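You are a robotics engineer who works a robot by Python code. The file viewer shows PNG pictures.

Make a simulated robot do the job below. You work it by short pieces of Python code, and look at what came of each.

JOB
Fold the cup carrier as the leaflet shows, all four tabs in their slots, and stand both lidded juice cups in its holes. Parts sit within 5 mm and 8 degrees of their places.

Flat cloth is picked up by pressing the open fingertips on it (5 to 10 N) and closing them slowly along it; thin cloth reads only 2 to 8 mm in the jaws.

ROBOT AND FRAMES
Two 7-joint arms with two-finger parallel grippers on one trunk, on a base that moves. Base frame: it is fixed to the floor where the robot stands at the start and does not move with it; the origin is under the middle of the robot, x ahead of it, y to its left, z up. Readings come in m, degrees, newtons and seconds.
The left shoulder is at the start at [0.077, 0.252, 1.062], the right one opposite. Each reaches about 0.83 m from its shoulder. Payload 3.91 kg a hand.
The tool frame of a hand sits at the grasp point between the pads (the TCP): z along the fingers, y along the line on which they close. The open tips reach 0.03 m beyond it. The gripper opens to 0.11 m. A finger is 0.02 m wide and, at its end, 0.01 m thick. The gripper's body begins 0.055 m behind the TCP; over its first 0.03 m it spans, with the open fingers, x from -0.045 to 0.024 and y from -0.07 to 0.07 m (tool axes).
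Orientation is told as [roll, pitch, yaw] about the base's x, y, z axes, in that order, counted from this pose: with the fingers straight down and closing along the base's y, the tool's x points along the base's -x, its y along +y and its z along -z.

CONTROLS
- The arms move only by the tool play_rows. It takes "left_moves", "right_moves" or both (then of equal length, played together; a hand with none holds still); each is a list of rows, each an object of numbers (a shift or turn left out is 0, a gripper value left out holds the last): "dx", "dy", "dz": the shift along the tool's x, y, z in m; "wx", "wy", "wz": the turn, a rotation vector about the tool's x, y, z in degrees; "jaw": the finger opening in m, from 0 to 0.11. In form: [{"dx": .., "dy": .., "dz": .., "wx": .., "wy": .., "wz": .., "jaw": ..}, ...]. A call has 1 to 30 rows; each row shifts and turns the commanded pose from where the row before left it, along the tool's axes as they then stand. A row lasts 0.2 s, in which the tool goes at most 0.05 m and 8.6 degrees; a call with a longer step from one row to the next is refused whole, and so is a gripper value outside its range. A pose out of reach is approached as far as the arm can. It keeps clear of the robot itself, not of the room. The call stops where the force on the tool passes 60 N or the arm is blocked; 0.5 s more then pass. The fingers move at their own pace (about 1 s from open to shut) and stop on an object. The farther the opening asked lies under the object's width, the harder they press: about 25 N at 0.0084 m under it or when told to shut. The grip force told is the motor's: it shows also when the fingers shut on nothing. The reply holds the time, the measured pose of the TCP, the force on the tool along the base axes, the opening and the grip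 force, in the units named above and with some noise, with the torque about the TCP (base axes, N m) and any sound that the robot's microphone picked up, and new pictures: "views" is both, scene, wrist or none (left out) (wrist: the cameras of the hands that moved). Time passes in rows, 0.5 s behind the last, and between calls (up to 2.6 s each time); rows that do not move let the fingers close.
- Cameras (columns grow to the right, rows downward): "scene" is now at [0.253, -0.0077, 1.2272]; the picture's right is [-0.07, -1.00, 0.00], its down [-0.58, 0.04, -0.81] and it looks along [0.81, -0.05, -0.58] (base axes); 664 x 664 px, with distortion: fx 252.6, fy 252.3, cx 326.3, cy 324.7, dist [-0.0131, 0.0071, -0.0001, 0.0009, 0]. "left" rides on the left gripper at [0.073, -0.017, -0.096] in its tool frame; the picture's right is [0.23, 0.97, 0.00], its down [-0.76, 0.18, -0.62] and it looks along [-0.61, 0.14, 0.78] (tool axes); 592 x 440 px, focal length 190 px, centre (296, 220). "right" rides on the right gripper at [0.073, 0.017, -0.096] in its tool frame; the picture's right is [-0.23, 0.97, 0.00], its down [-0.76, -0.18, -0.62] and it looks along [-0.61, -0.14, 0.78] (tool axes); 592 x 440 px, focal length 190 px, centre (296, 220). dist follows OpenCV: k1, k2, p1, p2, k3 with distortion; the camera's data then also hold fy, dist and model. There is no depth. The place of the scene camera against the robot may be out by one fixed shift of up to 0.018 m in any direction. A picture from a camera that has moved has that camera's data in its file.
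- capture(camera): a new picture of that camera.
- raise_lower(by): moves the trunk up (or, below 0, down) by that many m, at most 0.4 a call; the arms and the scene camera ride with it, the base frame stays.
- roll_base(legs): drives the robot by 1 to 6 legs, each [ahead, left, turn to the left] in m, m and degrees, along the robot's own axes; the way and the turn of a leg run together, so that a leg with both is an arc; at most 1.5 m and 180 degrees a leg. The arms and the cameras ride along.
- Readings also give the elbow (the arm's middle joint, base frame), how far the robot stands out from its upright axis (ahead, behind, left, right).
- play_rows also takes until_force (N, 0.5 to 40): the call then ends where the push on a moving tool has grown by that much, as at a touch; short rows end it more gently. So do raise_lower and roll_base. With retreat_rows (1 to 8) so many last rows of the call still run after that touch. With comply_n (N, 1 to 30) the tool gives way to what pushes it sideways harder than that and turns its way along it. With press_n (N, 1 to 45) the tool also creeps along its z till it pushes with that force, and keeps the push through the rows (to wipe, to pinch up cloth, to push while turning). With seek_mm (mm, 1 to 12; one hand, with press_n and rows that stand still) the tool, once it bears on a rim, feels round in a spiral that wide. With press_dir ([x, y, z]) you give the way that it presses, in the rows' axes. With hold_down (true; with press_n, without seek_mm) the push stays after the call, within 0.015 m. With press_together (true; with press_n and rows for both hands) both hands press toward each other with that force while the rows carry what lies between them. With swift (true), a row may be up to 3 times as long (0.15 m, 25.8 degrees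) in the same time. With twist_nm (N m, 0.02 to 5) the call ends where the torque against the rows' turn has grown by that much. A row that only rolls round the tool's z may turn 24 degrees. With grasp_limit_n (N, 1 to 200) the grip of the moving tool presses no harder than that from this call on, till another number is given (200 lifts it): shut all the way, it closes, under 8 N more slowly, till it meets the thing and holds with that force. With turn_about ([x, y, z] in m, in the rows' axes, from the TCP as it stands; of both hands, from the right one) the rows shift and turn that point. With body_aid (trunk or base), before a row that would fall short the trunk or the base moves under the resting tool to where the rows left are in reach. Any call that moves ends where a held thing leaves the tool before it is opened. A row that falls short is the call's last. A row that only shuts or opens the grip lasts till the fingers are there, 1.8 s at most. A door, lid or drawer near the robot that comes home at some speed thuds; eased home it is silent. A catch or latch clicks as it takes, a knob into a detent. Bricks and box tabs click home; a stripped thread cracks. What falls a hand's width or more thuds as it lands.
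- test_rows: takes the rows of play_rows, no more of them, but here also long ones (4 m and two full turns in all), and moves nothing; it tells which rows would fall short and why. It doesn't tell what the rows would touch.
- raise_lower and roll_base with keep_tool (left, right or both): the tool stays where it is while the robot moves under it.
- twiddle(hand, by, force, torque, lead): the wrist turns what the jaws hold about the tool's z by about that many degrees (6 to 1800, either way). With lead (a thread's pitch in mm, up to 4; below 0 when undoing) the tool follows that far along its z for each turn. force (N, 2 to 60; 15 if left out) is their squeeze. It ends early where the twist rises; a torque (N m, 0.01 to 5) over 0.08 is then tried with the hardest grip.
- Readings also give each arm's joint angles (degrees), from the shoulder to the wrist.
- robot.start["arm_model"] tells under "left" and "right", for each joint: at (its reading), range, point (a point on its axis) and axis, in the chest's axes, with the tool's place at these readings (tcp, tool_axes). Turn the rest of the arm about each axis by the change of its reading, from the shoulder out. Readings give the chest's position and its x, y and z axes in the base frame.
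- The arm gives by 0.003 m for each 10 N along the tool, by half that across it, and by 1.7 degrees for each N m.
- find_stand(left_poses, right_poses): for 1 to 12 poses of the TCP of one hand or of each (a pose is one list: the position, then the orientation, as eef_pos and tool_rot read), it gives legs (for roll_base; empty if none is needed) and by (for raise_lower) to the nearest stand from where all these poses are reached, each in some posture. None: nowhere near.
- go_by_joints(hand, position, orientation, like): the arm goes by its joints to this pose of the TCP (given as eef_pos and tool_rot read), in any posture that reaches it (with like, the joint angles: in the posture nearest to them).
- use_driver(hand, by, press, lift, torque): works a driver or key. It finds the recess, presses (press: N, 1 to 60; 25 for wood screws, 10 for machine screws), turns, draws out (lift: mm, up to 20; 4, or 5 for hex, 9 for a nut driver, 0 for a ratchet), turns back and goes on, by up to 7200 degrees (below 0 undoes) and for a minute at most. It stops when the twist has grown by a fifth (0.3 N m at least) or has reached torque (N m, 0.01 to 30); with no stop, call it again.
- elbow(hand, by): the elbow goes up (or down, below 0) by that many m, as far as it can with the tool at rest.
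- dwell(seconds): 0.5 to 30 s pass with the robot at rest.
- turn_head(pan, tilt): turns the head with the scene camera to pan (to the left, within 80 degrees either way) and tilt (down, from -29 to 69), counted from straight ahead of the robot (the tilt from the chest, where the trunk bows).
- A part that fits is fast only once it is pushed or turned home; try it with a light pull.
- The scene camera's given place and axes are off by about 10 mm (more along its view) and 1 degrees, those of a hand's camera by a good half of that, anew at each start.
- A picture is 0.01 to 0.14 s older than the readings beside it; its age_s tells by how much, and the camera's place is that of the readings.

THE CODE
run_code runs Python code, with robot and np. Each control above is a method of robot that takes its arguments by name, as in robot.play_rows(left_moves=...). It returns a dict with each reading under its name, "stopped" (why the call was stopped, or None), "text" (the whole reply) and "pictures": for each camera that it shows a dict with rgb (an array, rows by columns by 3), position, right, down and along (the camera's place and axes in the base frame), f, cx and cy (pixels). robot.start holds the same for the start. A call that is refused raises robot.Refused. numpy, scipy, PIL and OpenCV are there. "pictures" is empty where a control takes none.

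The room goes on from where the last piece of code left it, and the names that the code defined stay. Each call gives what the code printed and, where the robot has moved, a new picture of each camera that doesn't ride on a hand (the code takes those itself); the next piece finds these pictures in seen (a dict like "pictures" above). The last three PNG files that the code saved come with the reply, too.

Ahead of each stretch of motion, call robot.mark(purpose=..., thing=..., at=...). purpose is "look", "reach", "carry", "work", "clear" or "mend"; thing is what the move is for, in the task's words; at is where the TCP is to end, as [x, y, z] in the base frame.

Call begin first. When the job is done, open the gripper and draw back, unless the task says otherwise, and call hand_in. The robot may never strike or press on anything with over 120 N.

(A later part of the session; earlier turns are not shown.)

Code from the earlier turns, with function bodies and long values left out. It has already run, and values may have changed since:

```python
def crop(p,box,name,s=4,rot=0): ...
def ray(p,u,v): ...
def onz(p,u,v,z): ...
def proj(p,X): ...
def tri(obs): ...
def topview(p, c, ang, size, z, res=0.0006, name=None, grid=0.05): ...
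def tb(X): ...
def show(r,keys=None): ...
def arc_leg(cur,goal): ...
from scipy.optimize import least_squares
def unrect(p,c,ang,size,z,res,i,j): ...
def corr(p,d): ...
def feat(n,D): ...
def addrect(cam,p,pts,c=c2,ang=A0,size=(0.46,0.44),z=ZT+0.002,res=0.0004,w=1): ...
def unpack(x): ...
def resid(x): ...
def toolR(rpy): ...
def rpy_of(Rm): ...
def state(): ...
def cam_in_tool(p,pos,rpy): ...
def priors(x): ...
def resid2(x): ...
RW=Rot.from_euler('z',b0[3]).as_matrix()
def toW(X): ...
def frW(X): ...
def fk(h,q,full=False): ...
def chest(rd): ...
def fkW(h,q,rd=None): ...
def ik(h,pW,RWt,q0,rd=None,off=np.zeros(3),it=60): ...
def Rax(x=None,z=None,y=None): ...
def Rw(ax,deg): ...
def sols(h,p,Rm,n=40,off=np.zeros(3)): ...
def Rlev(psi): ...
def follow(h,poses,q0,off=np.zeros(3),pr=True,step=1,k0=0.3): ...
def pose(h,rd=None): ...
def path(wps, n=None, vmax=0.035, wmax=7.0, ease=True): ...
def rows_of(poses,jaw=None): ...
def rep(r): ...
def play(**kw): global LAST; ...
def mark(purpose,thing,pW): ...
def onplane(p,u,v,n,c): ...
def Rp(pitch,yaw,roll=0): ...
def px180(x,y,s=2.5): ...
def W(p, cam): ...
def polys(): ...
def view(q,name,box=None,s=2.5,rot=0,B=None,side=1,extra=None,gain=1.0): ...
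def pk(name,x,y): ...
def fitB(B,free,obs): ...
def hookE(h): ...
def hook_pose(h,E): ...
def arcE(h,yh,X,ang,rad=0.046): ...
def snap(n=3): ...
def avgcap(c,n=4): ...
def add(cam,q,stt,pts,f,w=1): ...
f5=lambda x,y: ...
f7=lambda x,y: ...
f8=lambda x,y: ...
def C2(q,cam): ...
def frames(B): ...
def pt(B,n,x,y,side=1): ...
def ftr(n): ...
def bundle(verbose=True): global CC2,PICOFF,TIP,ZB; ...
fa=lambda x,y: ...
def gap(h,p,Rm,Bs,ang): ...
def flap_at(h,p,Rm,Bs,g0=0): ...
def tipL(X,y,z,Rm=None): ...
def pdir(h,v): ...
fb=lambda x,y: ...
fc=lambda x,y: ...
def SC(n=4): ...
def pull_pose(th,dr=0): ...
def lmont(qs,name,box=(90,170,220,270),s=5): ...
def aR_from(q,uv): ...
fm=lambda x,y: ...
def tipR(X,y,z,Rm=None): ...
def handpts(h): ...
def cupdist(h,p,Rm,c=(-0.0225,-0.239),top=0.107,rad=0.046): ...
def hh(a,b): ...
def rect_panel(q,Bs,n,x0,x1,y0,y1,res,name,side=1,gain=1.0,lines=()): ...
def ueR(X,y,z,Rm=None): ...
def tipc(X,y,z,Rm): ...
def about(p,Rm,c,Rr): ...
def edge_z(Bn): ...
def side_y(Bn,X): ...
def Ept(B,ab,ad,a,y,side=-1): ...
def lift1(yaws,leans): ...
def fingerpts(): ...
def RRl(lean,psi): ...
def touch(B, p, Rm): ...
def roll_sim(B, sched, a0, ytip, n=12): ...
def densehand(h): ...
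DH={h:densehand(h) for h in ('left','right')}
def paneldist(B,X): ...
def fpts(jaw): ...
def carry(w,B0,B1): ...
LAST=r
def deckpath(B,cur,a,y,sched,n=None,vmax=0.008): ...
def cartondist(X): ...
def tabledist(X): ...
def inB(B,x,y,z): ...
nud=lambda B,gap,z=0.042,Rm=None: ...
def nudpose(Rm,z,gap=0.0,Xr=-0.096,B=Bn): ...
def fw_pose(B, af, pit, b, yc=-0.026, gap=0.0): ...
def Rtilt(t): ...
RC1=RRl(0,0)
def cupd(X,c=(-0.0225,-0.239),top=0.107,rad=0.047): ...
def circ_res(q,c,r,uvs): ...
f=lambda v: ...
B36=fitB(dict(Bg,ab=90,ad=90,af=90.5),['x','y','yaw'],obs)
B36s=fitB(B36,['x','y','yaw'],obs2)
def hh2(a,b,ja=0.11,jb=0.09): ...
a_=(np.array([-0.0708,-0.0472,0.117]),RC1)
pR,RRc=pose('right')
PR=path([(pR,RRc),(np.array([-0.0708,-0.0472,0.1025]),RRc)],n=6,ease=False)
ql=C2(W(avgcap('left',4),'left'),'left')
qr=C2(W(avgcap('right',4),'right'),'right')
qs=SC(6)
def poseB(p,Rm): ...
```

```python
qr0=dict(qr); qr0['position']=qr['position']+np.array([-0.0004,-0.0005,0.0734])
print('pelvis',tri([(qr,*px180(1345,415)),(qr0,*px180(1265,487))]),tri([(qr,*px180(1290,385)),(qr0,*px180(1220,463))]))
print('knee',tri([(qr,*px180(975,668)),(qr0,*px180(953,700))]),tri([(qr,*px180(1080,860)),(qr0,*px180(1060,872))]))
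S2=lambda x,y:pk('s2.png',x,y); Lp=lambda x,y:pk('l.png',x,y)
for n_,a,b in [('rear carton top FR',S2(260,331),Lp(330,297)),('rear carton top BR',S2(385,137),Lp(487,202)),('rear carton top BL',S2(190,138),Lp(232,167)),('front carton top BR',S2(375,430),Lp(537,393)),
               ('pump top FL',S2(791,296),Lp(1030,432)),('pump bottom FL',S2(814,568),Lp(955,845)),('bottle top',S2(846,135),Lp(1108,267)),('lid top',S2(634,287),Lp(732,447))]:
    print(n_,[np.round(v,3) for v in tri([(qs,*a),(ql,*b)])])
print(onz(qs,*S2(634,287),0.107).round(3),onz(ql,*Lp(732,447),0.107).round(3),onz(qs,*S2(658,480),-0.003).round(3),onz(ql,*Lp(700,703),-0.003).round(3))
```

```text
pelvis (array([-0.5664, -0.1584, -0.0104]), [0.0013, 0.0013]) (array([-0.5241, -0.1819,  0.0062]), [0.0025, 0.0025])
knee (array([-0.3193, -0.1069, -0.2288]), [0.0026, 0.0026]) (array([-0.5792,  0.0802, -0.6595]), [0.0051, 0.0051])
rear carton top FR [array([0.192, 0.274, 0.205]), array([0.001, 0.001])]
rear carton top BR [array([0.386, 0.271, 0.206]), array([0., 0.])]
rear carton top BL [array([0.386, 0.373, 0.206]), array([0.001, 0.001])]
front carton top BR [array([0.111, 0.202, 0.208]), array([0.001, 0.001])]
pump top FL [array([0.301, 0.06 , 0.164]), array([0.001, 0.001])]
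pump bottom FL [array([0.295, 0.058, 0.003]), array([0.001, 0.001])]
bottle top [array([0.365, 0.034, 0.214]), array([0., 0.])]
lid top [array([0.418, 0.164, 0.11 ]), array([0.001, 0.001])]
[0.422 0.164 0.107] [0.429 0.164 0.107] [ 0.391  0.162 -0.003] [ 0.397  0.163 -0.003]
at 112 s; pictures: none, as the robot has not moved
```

```python
pR,RRc=pose('right')
w0=(pR+np.array([-0.0005,0,-0.002]),RRc)
wr=[w0,(w0[0]+np.array([0,-0.002,0.045]),RC1),(np.array([-0.085,-0.10,0.205]),RC1),(np.array([-0.11,-0.18,0.23]),RC1)]
PR=path(wr,n=8)
rr=rows_of([(pR,RRc),w0])+[{},dict(jaw=0.11)]+rows_of(PR,0.11)
print(robot.test_rows(right_moves=rr)['text'],min(hh2(pose('left'),w,0.11,0.11) for w in PR))
mark('clear','near juice cup',PR[-1][0])
r=play(right_moves=rr); CR=PR[-1]
ql=C2(W(avgcap('left',4),'left'),'left'); qs=SC(6)
view(qs,'s.png',box=(240,280,420,420),s=6,B=B36s,side=-1)
view(ql,'l.png',box=(0,0,330,250),s=4,rot=180)
```

```text
every row is in reach 0.027
t=114.4 stopped=None
 left: p=[-0.0969  0.1523  0.2655] rpy=[  0.2 -30.8  -5.9] F=[-0.5 -0.3 -0.5] T=[-0.01 -0.03  0.  ] jaw=0.1098 g=0.0 q=[ 128   47  -90  130 -104   85 -103]
 right: p=[-0.1131 -0.1806  0.2338] rpy=[  0.1  -0.1 -90.3] F=[-0.5 -0.1  0.9] T=[ 0.02 -0.01  0.05] jaw=0.1098 g=0.1 q=[127  43 -94 116 -77  91 -16] ["right joints allow a turn about the tool's z of: [190.0, -150.0]"]
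at 114 s; pictures: scene, s.png, l.png
```

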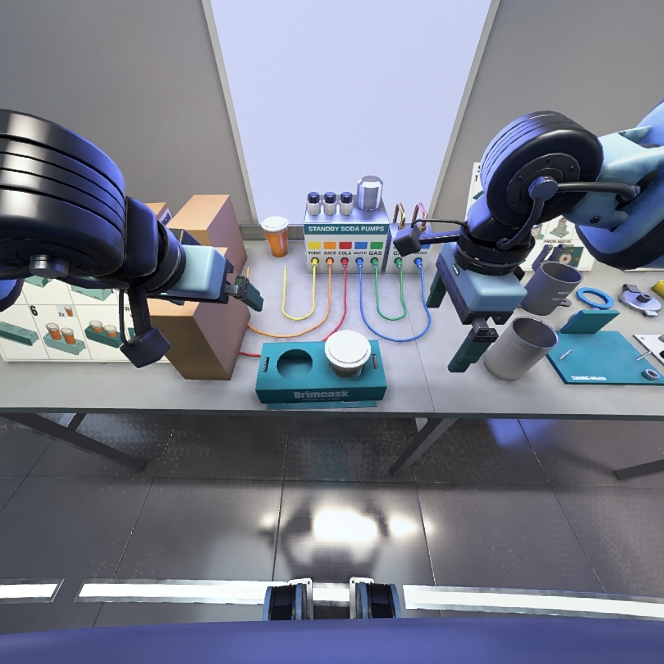

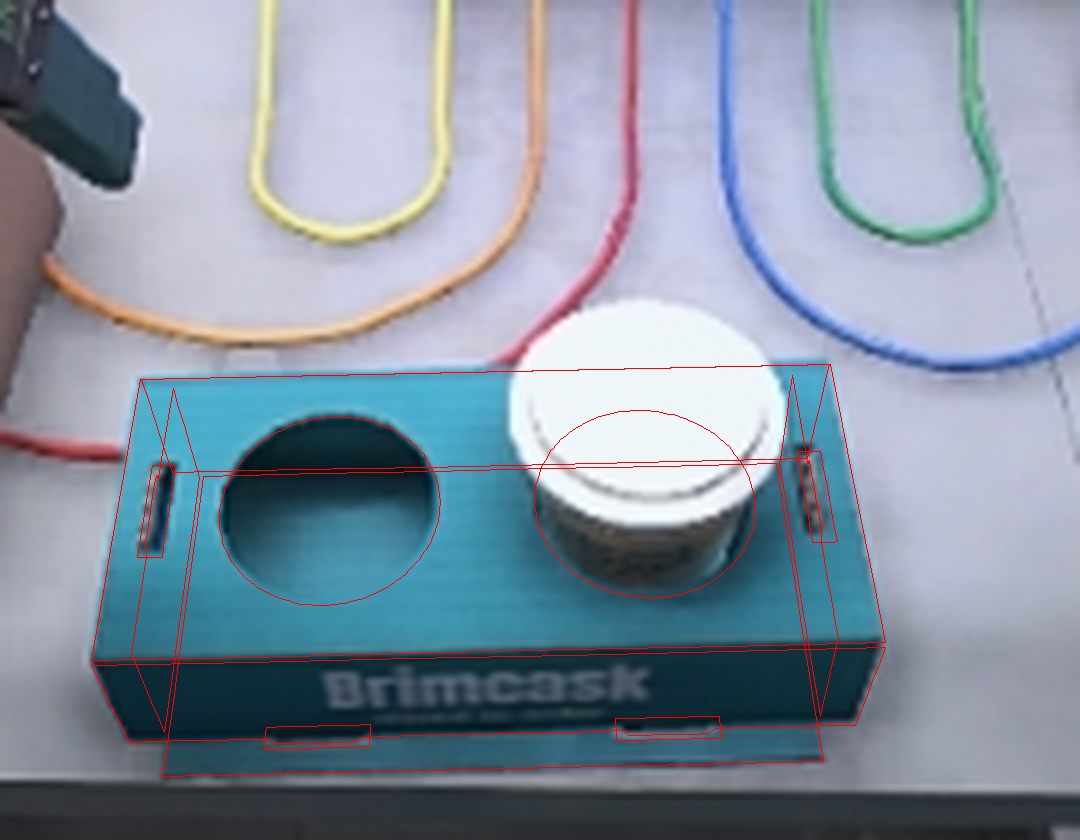

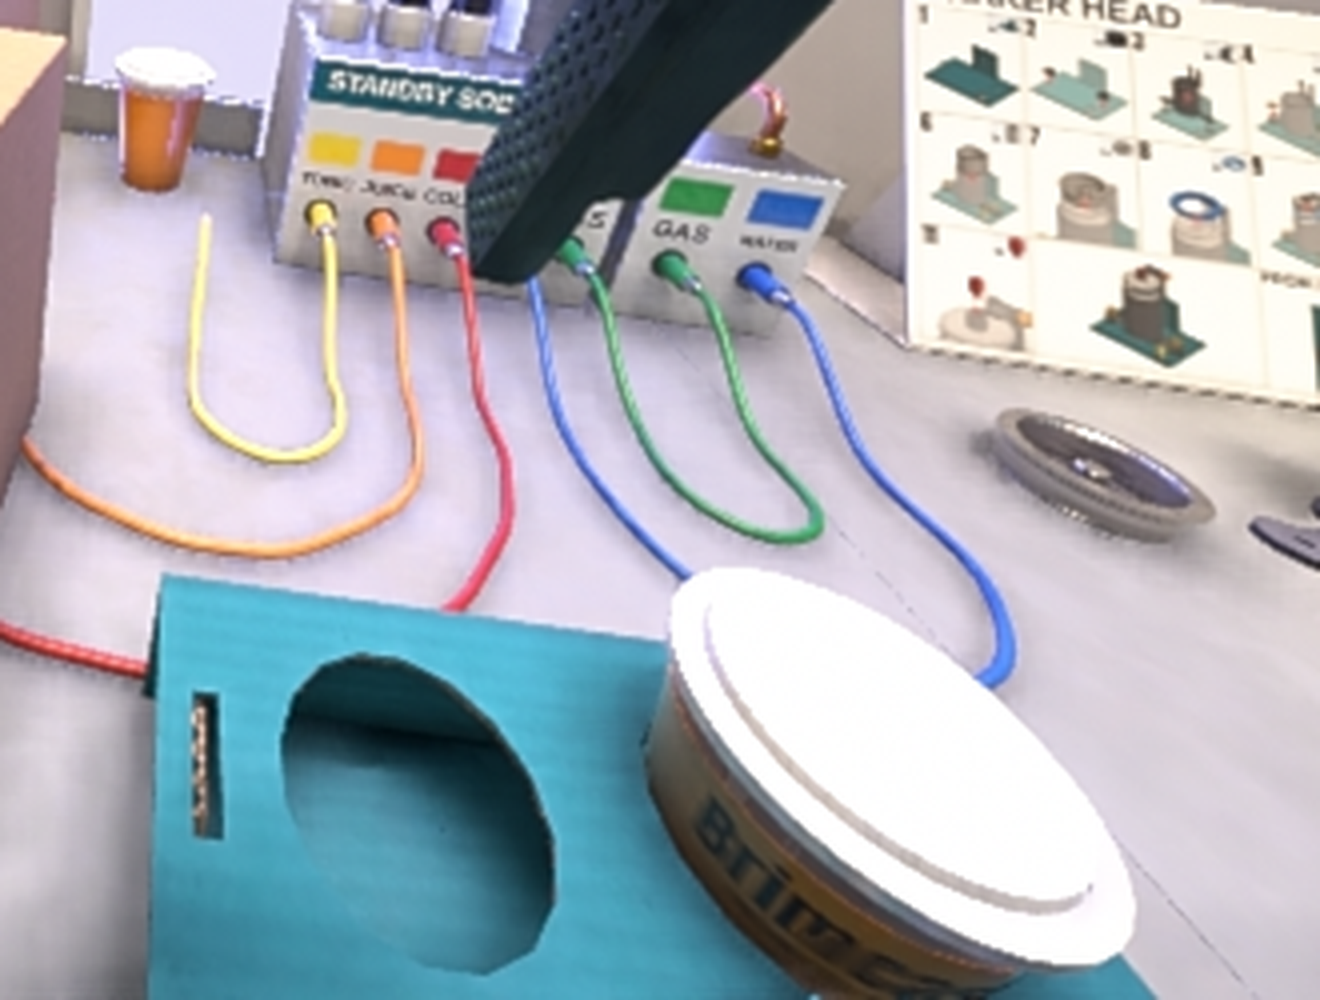

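```python
mark('reach','far juice cup',np.array([0.414,0.164,0.106]))
r=robot.roll_base(legs=[[0.225,0,0]]); LAST=r; rep(r); print(r['robot x, y, heading'],r['trunk travel left (down, up)'])
ql=C2(W(avgcap('left',4),'left'),'left'); qs=SC(6)
view(ql,'l.png',s=2.5,rot=180)
view(qs,'s.png',box=(130,130,430,380),s=4)
```

```text
t=115.9 stopped=None
 left: p=[0.1377 0.1636 0.2646] rpy=[ -0.  -30.4  -5.5] F=[ 0.6  0.1 -0.2] T=[0.05 0.06 0.03] jaw=0.1098 g=0.1 q=[ 128   46  -90  130 -104   85 -103]
 right: p=[ 0.1239 -0.1699  0.2304] rpy=[ -0.1  -0.2 -89.8] F=[-0.1 -0.6 -0.5] T=[0.01 0.04 0.  ] jaw=0.1098 g=0.0 q=[127  43 -94 116 -77  91 -16] 
[0.5059, -0.1659, 40.0] [-0.442, 0.072]
at 116 s; pictures: scene, l.png, s.png
```

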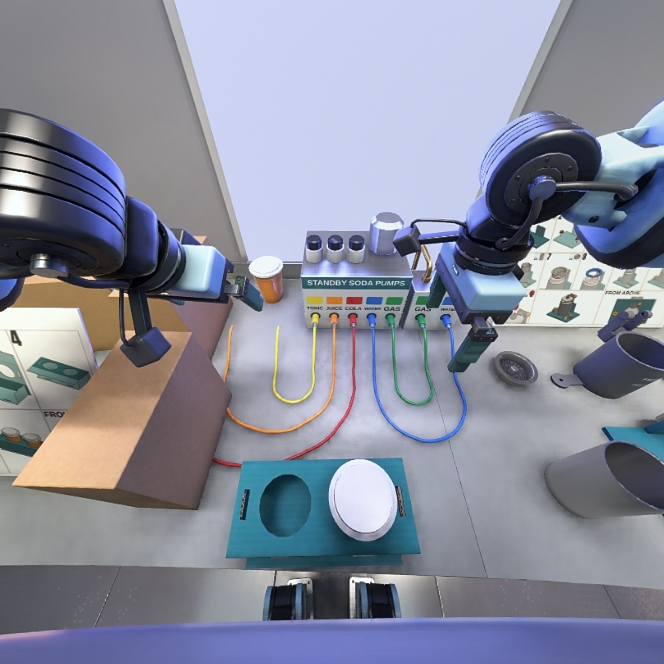

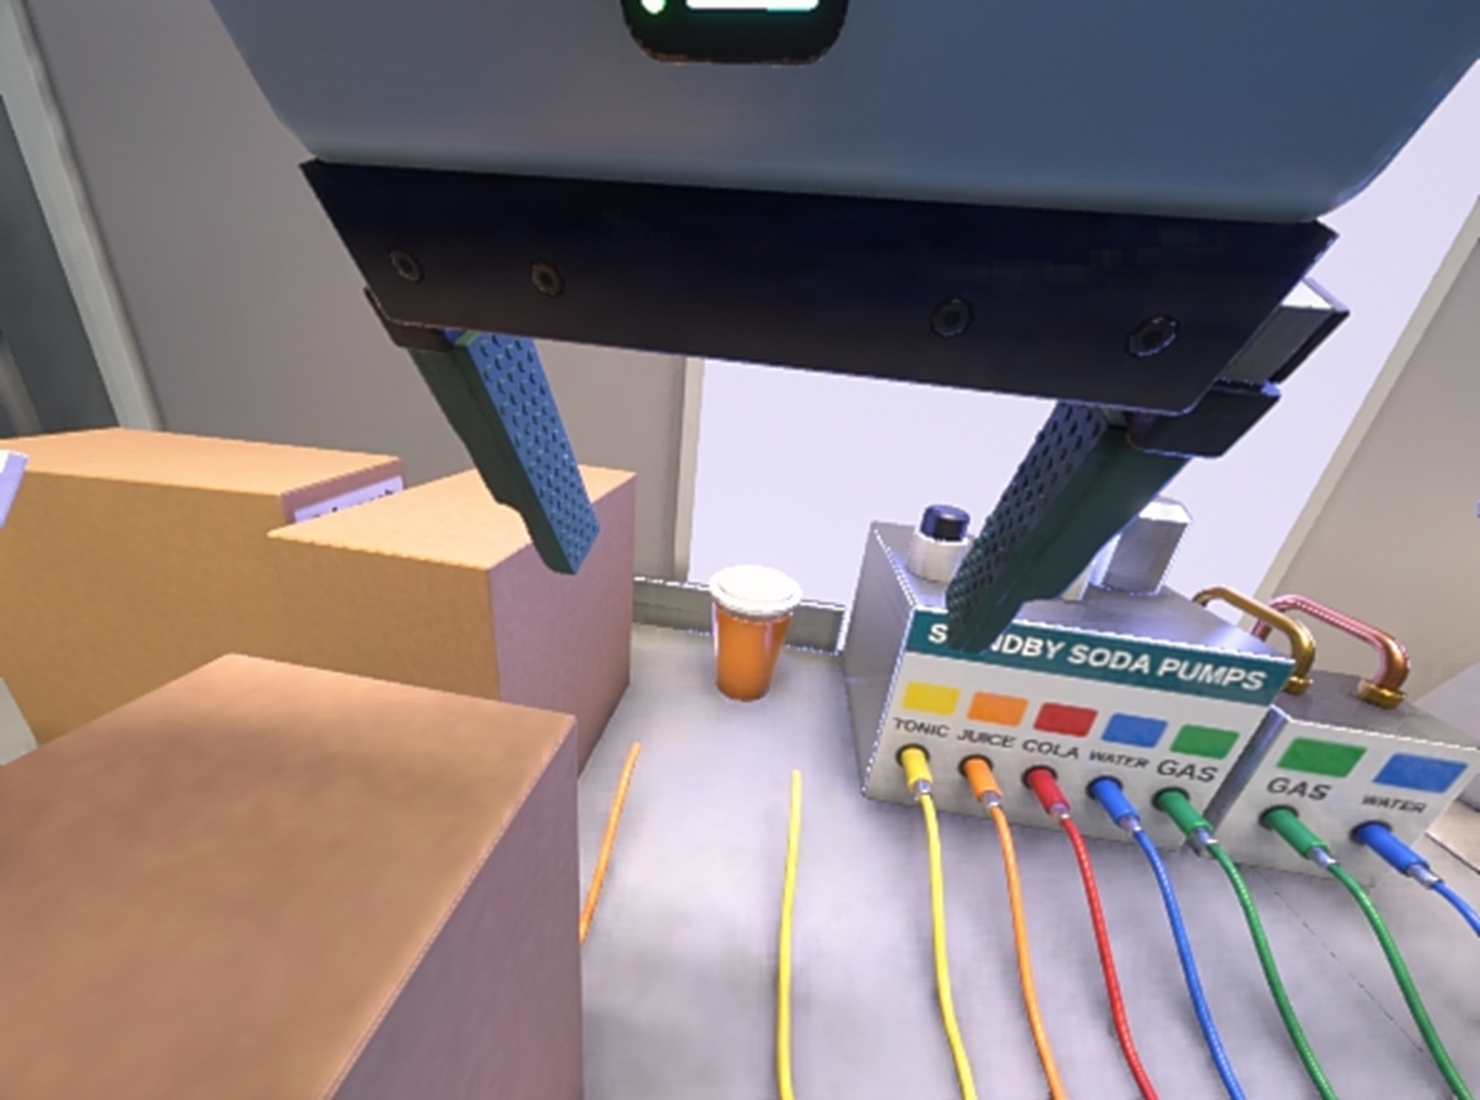

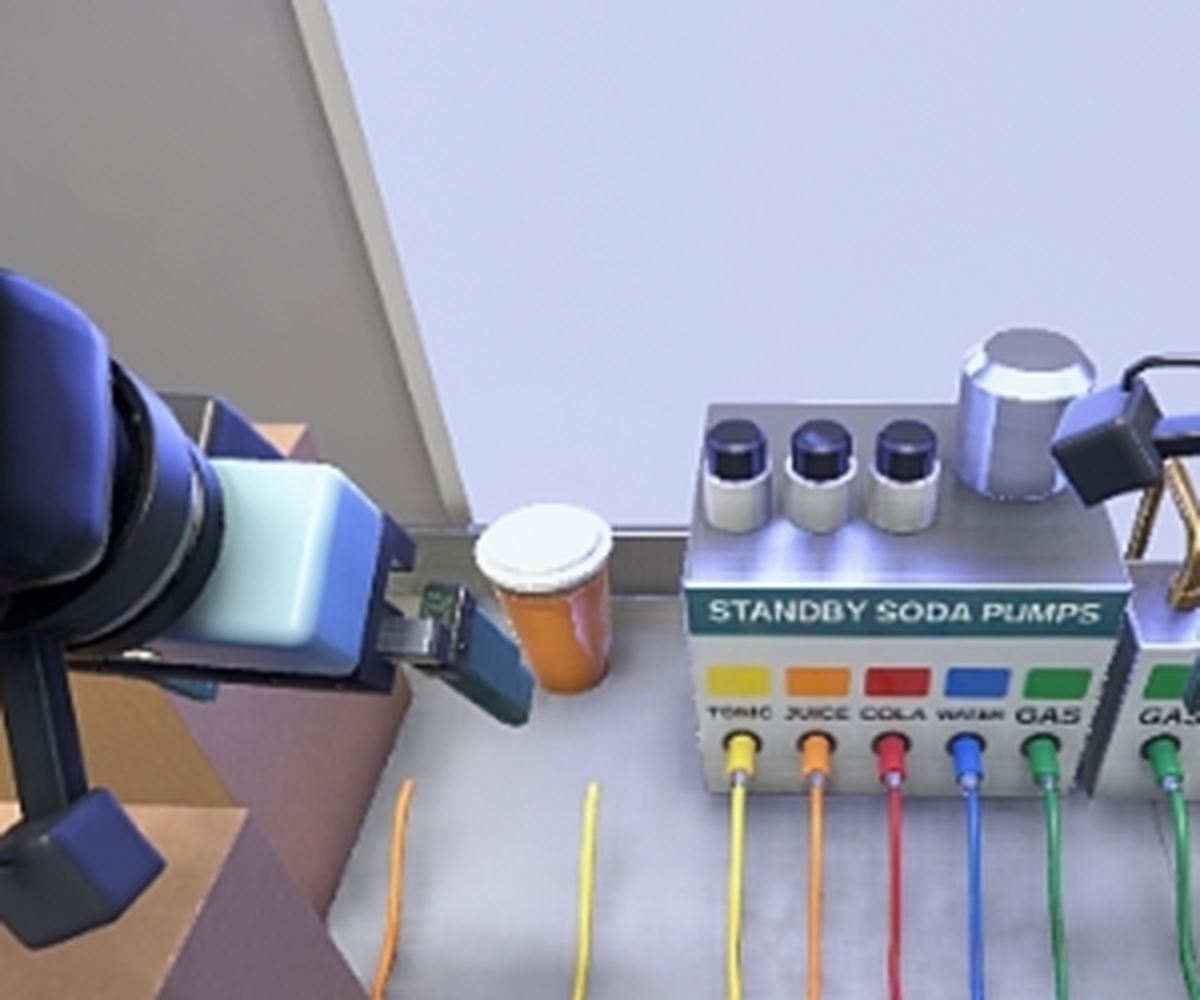

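```python
print(tri([(qs,*pk('s.png',547,535)),(ql,*px180(756,582))]),onz(qs,*pk('s.png',547,535),0.1075).round(4),onz(ql,*px180(756,582),0.1075).round(4))
print('pump FL',tri([(qs,*pk('s.png',684,586)),(ql,*px180(912,608))]))
BOX={'front':([-0.082,0.202,-0.01],[0.112,0.303,0.208]),'rear':([0.19,0.27,-0.01],[0.39,0.375,0.208]),'pump':([0.295,-0.18,-0.01],[0.46,0.061,0.165]),'bottles':([0.33,-0.18,0],[0.42,0.056,0.218])}
def boxd(X,rad=0): return {k:round(float(np.linalg.norm(np.maximum(0,np.maximum(np.array(lo)-X,X-np.array(hi))),axis=1).min()-rad),3) for k,(lo,hi) in BOX.items()}
RC2=Rp(32,0); fz=RC2[:,2]
rim=np.array([0.422,0.164,0.097])
gp=rim-0.010*fz
pL,RLc=pose('left')
wl=[(pL,RLc),(np.array([0.27,0.164,0.25]),Rp(31,-2)),(gp-0.075*fz,RC2)]
PL=path(wl,n=10); PG=path([PL[-1],(gp,RC2)],n=3)
Q=follow('left',PL+PG[1:],LAST['left_joint angles'],pr=False)
for w,q in zip(PL+PG[1:],Q):
    pts=fkW('left',q)[2]; arm=np.r_[np.linspace(pts[1],pts[3],10),np.linspace(pts[3],pts[5],10)]
    print(w[0].round(3),q.round(),pts[3].round(2),min(boxd(w[0]+np.r_[DH['left'],fpts(0.11)]@w[1].T).values()),boxd(arm,0.065))
print(robot.test_rows(left_moves=rows_of(PL+PG[1:]))['text'])
```

```text
(array([0.4307, 0.1657, 0.1058]), [0.0022, 0.0022]) [0.4254 0.163  0.1075] [0.4313 0.167  0.1075]
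pump FL (array([0.3091, 0.061 , 0.1604]), [0.0017, 0.0017])
[0.138 0.164 0.265] [ 128.   47.  -89.  130. -104.   85. -103.] [-0.03  0.47  0.41] 0.045 {'front': 0.121, 'rear': 0.208, 'pump': 0.317, 'bottles': 0.31}
[0.159 0.164 0.264] [ 127.   45.  -90.  125. -105.   84. -106.] [-0.03  0.47  0.41] 0.052 {'front': 0.119, 'rear': 0.197, 'pump': 0.303, 'bottles': 0.294}
[0.184 0.164 0.263] [ 126.   44.  -91.  120. -105.   83. -108.] [-0.02  0.46  0.4 ] 0.048 {'front': 0.116, 'rear': 0.185, 'pump': 0.286, 'bottles': 0.275}
[0.212 0.164 0.26 ] [ 125.   42.  -91.  115. -106.   81. -111.] [-0.01  0.45  0.4 ] 0.046 {'front': 0.112, 'rear': 0.172, 'pump': 0.268, 'bottles': 0.253}
[0.241 0.164 0.255] [ 124.   39.  -92.  108. -107.   79. -114.] [-0.    0.44  0.4 ] 0.044 {'front': 0.109, 'rear': 0.159, 'pump': 0.249, 'bottles': 0.231}
[0.27  0.164 0.25 ] [ 123.   37.  -93.  102. -108.   78. -117.] [0.01 0.43 0.39] 0.043 {'front': 0.105, 'rear': 0.147, 'pump': 0.231, 'bottles': 0.209}
[0.298 0.164 0.24 ] [ 122.   34.  -93.   95. -108.   75. -119.] [0.02 0.41 0.39] 0.041 {'front': 0.101, 'rear': 0.133, 'pump': 0.212, 'bottles': 0.186}
[0.323 0.164 0.223] [ 120.   32.  -94.   89. -109.   72. -122.] [0.02 0.4  0.38] 0.036 {'front': 0.094, 'rear': 0.116, 'pump': 0.189, 'bottles': 0.162}
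[0.345 0.164 0.204] [ 118.   29.  -95.   83. -110.   70. -124.] [0.03 0.39 0.37] 0.035 {'front': 0.087, 'rear': 0.098, 'pump': 0.167, 'bottles': 0.137}
[0.363 0.164 0.186] [ 116.   27.  -96.   78. -111.   67. -125.] [0.04 0.38 0.36] 0.035 {'front': 0.08, 'rear': 0.083, 'pump': 0.147, 'bottles': 0.116}
[0.377 0.164 0.169] [ 115.   25.  -97.   74. -111.   65. -127.] [0.04 0.37 0.35] 0.032 {'front': 0.072, 'rear': 0.069, 'pump': 0.13, 'bottles': 0.1}
[0.389 0.164 0.15 ] [ 113.   23.  -97.   69. -111.   62. -128.] [0.05 0.36 0.34] 0.033 {'front': 0.06, 'rear': 0.054, 'pump': 0.114, 'bottles': 0.083}
[0.405 0.164 0.125] [ 111.   20.  -98.   63. -111.   59. -131.] [0.05 0.34 0.33] 0.033 {'front': 0.044, 'rear': 0.036, 'pump': 0.094, 'bottles': 0.065}
[0.417 0.164 0.105] [ 109.   17.  -98.   57. -110.   56. -134.] [0.06 0.32 0.32] 0.033 {'front': 0.032, 'rear': 0.023, 'pump': 0.08, 'bottles': 0.054}
every row is in reach
at 116 s; pictures: scene
```

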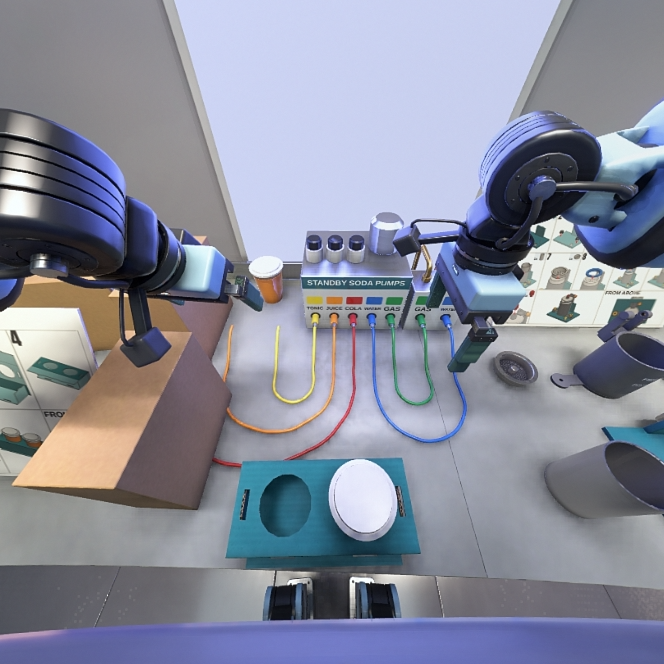

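```python
RC2=Rp(25,0); fz=RC2[:,2]
rim=np.array([0.428,0.165,0.097]); gp=rim-0.010*fz
wl=[(pL,RLc),(np.array([0.28,0.164,0.25]),Rp(28,-2)),(gp-0.068*fz,RC2)]
PL=path(wl,n=10); PG=path([PL[-1],(gp,RC2)],n=3)
Q=follow('left',PL+PG[1:],LAST['left_joint angles'],pr=False)
pts=fkW('left',Q[-1])[2]; arm=np.r_[np.linspace(pts[1],pts[3],10),np.linspace(pts[3],pts[5],10)]; print(Q[-1].round(),pts[3].round(2),boxd(arm,0.065))
t=robot.test_rows(left_moves=rows_of(PL+PG[1:]))['text']; print(t)
if 'fall short' not in t:
    mark('reach','far juice cup',gp)
    r=play(left_moves=rows_of(PL,0.11)); CL=PL[-1]
    pts=fkW('left',LAST['left_joint angles'])[2]; arm=np.r_[np.linspace(pts[1],pts[3],10),np.linspace(pts[3],pts[5],10)]; print(toW(LAST['left_elbow']).round(3),boxd(arm,0.065))
    ql=C2(W(avgcap('left',6),'left'),'left')
    view(ql,'l.png',box=(180,80,410,280),s=5,rot=180)
```

```text
[ 108.   11.  -96.   43. -102.   62. -146.] [0.06 0.29 0.32] {'front': 0.035, 'rear': 0.032, 'pump': 0.089, 'bottles': 0.059}
every row is in reach
t=118.4 stopped=None
 left: p=[0.3908 0.1643 0.1687] rpy=[ -0.3 -25.3  -0.1] F=[-0.1 -0.2  0.2] T=[-0.    0.01 -0.04] jaw=0.1098 g=0.0 q=[ 113   20  -93   60 -104   69 -138]
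 right: p=[ 0.1205 -0.1703  0.232 ] rpy=[  0.1  -0.3 -89.8] F=[-0.3 -0.8  0.9] T=[-0.01  0.01  0.  ] jaw=0.1098 g=0.0 q=[127  43 -94 116 -77  91 -16] ["left joints allow a turn about the tool's z of: [30.0, -320.0]"]
[0.053 0.336 0.349] {'front': 0.072, 'rear': 0.074, 'pump': 0.14, 'bottles': 0.102}
at 118 s; pictures: scene, l.png
```

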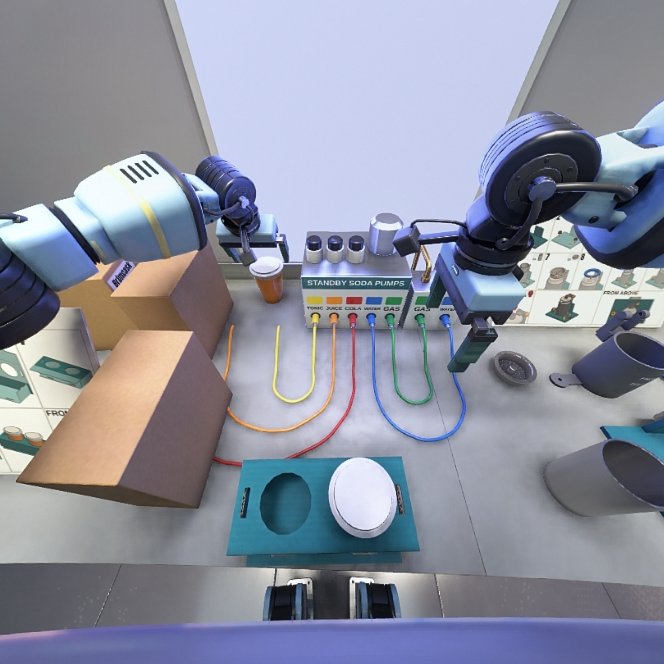

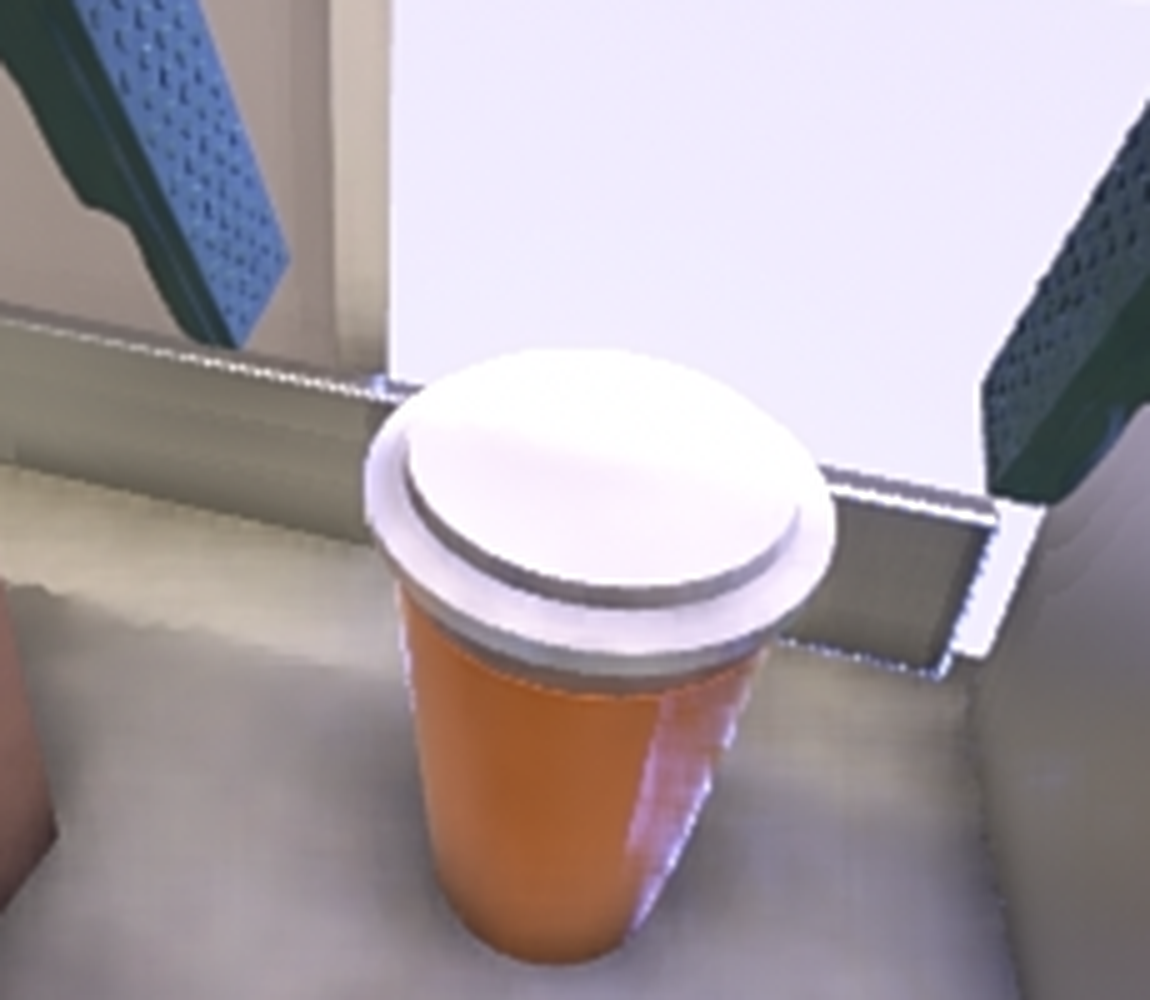

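```python
Lp=lambda x,y:pk('l.png',x,y)
topL=[Lp(*p_) for p_ in [(408,450),(560,347),(800,500),(620,586),(480,544),(745,560),(470,368),(720,392)]]
rimL=[Lp(*p_) for p_ in [(365,485),(835,530),(620,652),(450,598),(780,620)]]
botL=[Lp(*p_) for p_ in [(560,965),(480,938),(625,942)]]
def f(v): return np.r_[circ_res(ql,(v[0],v[1],v[2]),0.0375,topL),circ_res(ql,(v[0],v[1],v[3]),0.045,rimL),circ_res(ql,(v[0],v[1],v[2]-0.1107),v[4],botL)]
s=least_squares(f,[0.428,0.165,0.1077,0.0996,0.027],x_scale=0.001,diff_step=1e-3); print(s.x.round(4),s.fun.round(1)); cup2=s.x
def f2(v): return np.r_[circ_res(ql,(v[0],v[1],0.1077),v[2],topL),circ_res(ql,(v[0],v[1],v[3]),v[5],rimL),circ_res(ql,(v[0],v[1],-0.003),v[4],botL)]
s=least_squares(f2,[0.428,0.165,0.0375,0.0996,0.027,0.045],x_scale=0.001,diff_step=1e-3); print(s.x.round(4),s.fun.round(1))
```

```text
[0.4301 0.1674 0.1076 0.1013 0.033 ] [-0.   0.4  0.1  0.  -0.3 -0.6  0.1 -1.3  0.3  0.2  0.  -0.6  0.8  0.6 -0.  -0.6]
[0.4298 0.1674 0.0372 0.1019 0.0328 0.0452] [ 0.2  0.6  0.4  0.1 -0.2 -0.4  0.3 -1.1 -0.  -0.2  0.  -0.7  0.7  0.6 -0.1 -0.6]
at 118 s; pictures: none, as the robot has not moved
```

```python
rim=np.array([0.430,0.1674,0.099]); gp=rim-0.010*fz
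pL,RLc=pose('left')
PG=path([(pL,RLc),(gp-0.040*fz,RC2),(gp,RC2)],n=5)
t=robot.test_rows(left_moves=rows_of(PG))['text']; print(t,gp)
if 'fall short' not in t:
    mark('reach','far juice cup',gp)
    r=play(left_moves=rows_of(PG,0.11)+[dict(jaw=0.0)],grasp_limit_n=15); CL=PG[-1]
    pts=fkW('left',LAST['left_joint angles'])[2]; arm=np.r_[np.linspace(pts[1],pts[3],10),np.linspace(pts[3],pts[5],10)]; print(toW(LAST['left_elbow']).round(3),boxd(arm,0.065))
    ql=C2(W(avgcap('left',6),'left'),'left')
    view(ql,'l.png',box=(180,80,410,320),s=4.5,rot=180)
```

```text
every row is in reach [0.4258 0.1674 0.1081]
t=120.8 stopped=None
 left: p=[0.4276 0.1658 0.1079] rpy=[  0.4 -25.    0.1] F=[ 0.   0.4 -0.3] T=[ 0.02 -0.01  0.03] jaw=0.0865 g=14.1 q=[ 107   10  -93   38 -103   62 -149]
 right: p=[ 0.1205 -0.1704  0.2318] rpy=[  0.1  -0.2 -89.9] F=[0.2 0.1 0.3] T=[-0.02 -0.04 -0.04] jaw=0.1098 g=0.1 q=[127  43 -94 116 -77  91 -16] ["left joints allow a turn about the tool's z of: [20.0, -320.0]"]
[0.063 0.279 0.312] {'front': 0.033, 'rear': 0.034, 'pump': 0.092, 'bottles': 0.063}
at 121 s; pictures: scene, l.png
```

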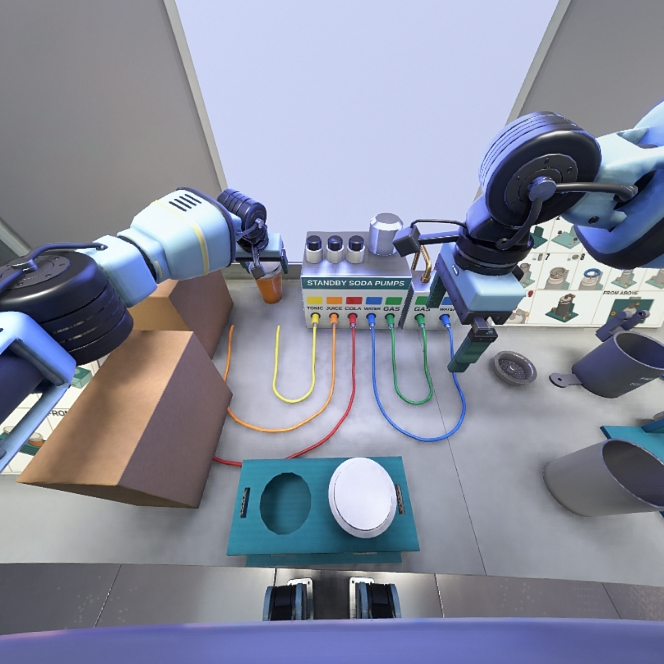

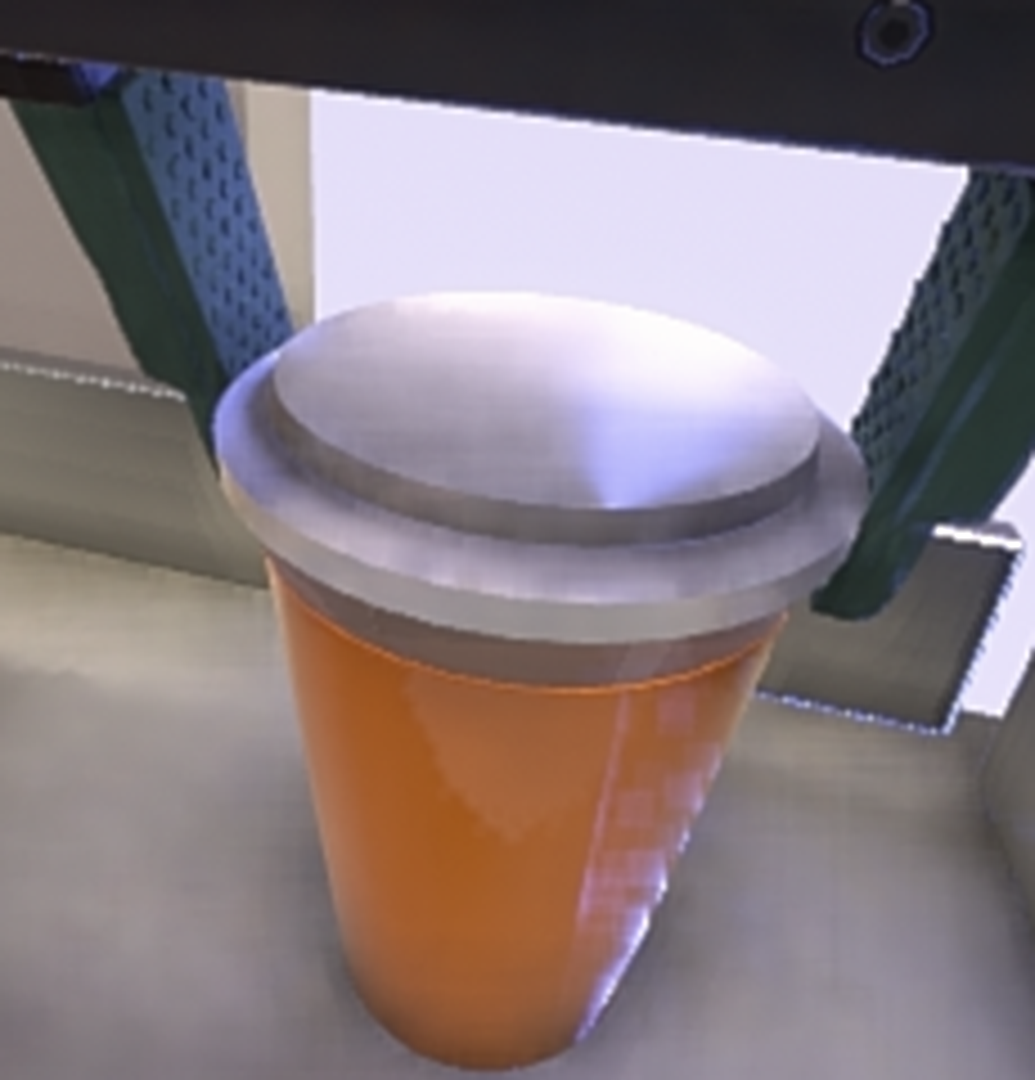

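```python
pL,RLc=pose('left')
cin=RLc.T@(np.array([0.430,pL[1]+0.0003,0.099])-pL)   # rim centre in the tool
a=np.linspace(0,2*np.pi,24,endpoint=False)
CUP=np.array([[r_*np.cos(t),r_*np.sin(t),z_] for t in a for r_,z_ in [(0.045,0.002),(0.045,-0.003),(0.038,-0.03),(0.034,-0.06),(0.031,-0.102)]])
RP2=Rp(25,-47)
wl=[(pL,RLc),(pL+np.array([-0.008,0,0.022]),Rp(25,0)),(np.array([0.345,0.160,0.175]),Rp(25,-10)),(np.array([0.245,0.125,0.195]),Rp(25,-30)),(np.array([0.165,0.075,0.195]),RP2)]
PL=path(wl,n=14)
Q=follow('left',PL,LAST['left_joint angles'],pr=False)
for w,q in zip(PL,Q):
    pts=fkW('left',q)[2]; arm=np.r_[np.linspace(pts[1],pts[3],10),np.linspace(pts[3],pts[5],10)]
    print(w[0].round(3),q.round(),min(boxd(w[0]+np.r_[DH['left'],fpts(0.087)]@w[1].T).values()),min(boxd(w[0]+w[1]@cin+CUP).values()),min(boxd(arm,0.065).values()),hh2(w,pose('right'),0.087,0.11))
print(robot.test_rows(left_moves=rows_of(PL))['text'])
hole=np.array([-0.0742,0.0585,0.1013])
for dz in (0.07,0.03,0.0):
    w=(hole+[0,0,dz]-RP2@cin,RP2)
    X=w[0]+np.r_[DH['left'],fpts(0.087 if dz else 0.105)]@w[1].T
    print(dz,w[0].round(3),cupd(X,c=(-0.070,-0.047),top=0.110,rad=0.045),boxd(X)['front'],X[:,2].min().round(3))
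```

```text
[0.428 0.166 0.108] [ 107.    9.  -93.   38. -103.   62. -149.] 0.034 0.06 0.033 0.229
[0.423 0.166 0.124] [ 109.   11.  -94.   43. -102.   64. -147.] 0.034 0.06 0.044 0.227
[0.414 0.166 0.137] [ 110.   14.  -94.   49. -102.   65. -145.] 0.033 0.06 0.052 0.223
[0.398 0.165 0.151] [ 112.   18.  -94.   57. -102.   66. -143.] 0.032 0.059 0.061 0.218
[0.376 0.163 0.163] [ 114.   23.  -95.   66. -102.   67. -141.] 0.032 0.057 0.07 0.211
[0.351 0.161 0.173] [ 115.   26.  -95.   75. -102.   68. -140.] 0.033 0.055 0.078 0.204
[0.328 0.157 0.18 ] [ 116.   30.  -95.   82. -102.   68. -140.] 0.037 0.051 0.083 0.197
[0.303 0.149 0.187] [ 117.   32.  -94.   88. -101.   69. -141.] 0.031 0.044 0.087 0.184
[0.277 0.139 0.192] [ 117.   34.  -94.   94. -101.   69. -143.] 0.028 0.038 0.09 0.168
[0.253 0.129 0.195] [ 117.   36.  -93.  100. -100.   69. -144.] 0.034 0.037 0.092 0.146
[0.231 0.118 0.195] [ 117.   37.  -93.  104. -100.   68. -145.] 0.025 0.042 0.093 0.129
[0.211 0.107 0.195] [ 117.   37.  -93.  108.  -99.   68. -146.] 0.022 0.051 0.093 0.117
[0.193 0.096 0.195] [ 117.   37.  -92.  111.  -99.   68. -147.] 0.025 0.063 0.093 0.107
[0.178 0.085 0.195] [ 117.   37.  -92.  113.  -99.   68. -147.] 0.028 0.075 0.093 0.099
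[0.165 0.075 0.195] [ 117.   36.  -92.  115.  -98.   68. -148.] 0.032 0.086 0.092 0.092
every row is in reach
0.07 [-0.076  0.06   0.18 ] 0.049 0.062 0.148
0.03 [-0.076  0.06   0.14 ] 0.018 0.047 0.108
0.0 [-0.076  0.06   0.11 ] 0.016 0.041 0.078
at 121 s; pictures: scene
```

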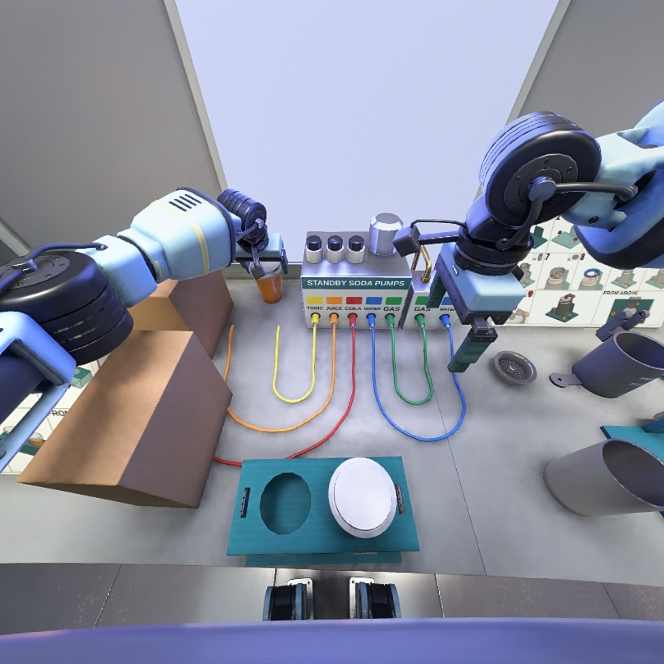

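```python
mark('carry','far juice cup',np.array([-0.076,0.060,0.110]))
r=play(left_moves=rows_of(PL)); CL=PL[-1]
if r['stopped'] is None and r['left_gripper_width']>0.08:
    r=robot.roll_base(legs=[[-0.232,0,0]]); LAST=r; rep(r); print(r['robot x, y, heading'])
ql=C2(W(avgcap('left',6),'left'),'left'); qs=SC(6)
view(ql,'l.png',s=2.5,rot=180,B=B36,side=-1)
view(qs,'s.png',box=(220,240,420,420),s=5,B=B36s,side=-1)
```

```text
t=124.0 stopped=None
 left: p=[0.1651 0.0768 0.1966] rpy=[ -0.1 -25.2 -47. ] F=[-0.  -0.5 -3.7] T=[-0.02 -0.02  0.  ] jaw=0.0865 g=14.4 q=[ 116   37  -91  115  -99   69 -148]
 right: p=[ 0.1206 -0.1705  0.2318] rpy=[  0.1  -0.2 -89.7] F=[ 0.1 -0.4 -0.1] T=[-0.02 -0.01 -0.02] jaw=0.1098 g=0.0 q=[127  43 -94 116 -77  91 -16] ["left joints allow a turn about the tool's z of: [20.0, -340.0]"]
t=126.3 stopped=None
 left: p=[-0.0663  0.0693  0.1958] rpy=[ -0.2 -25.1 -46.9] F=[-0.3 -0.7 -3.9] T=[0.01 0.01 0.04] jaw=0.0865 g=14.5 q=[ 116   37  -91  115  -99   69 -148]
 right: p=[-0.1108 -0.1784  0.2314] rpy=[  0.   -0.3 -90.1] F=[ 0.1 -0.4 -0.4] T=[-0.02  0.01  0.  ] jaw=0.1098 g=0.1 q=[127  43 -94 116 -77  91 -16] 
[0.3305, -0.3132, 39.9]
at 126 s; pictures: scene, l.png, s.png
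```

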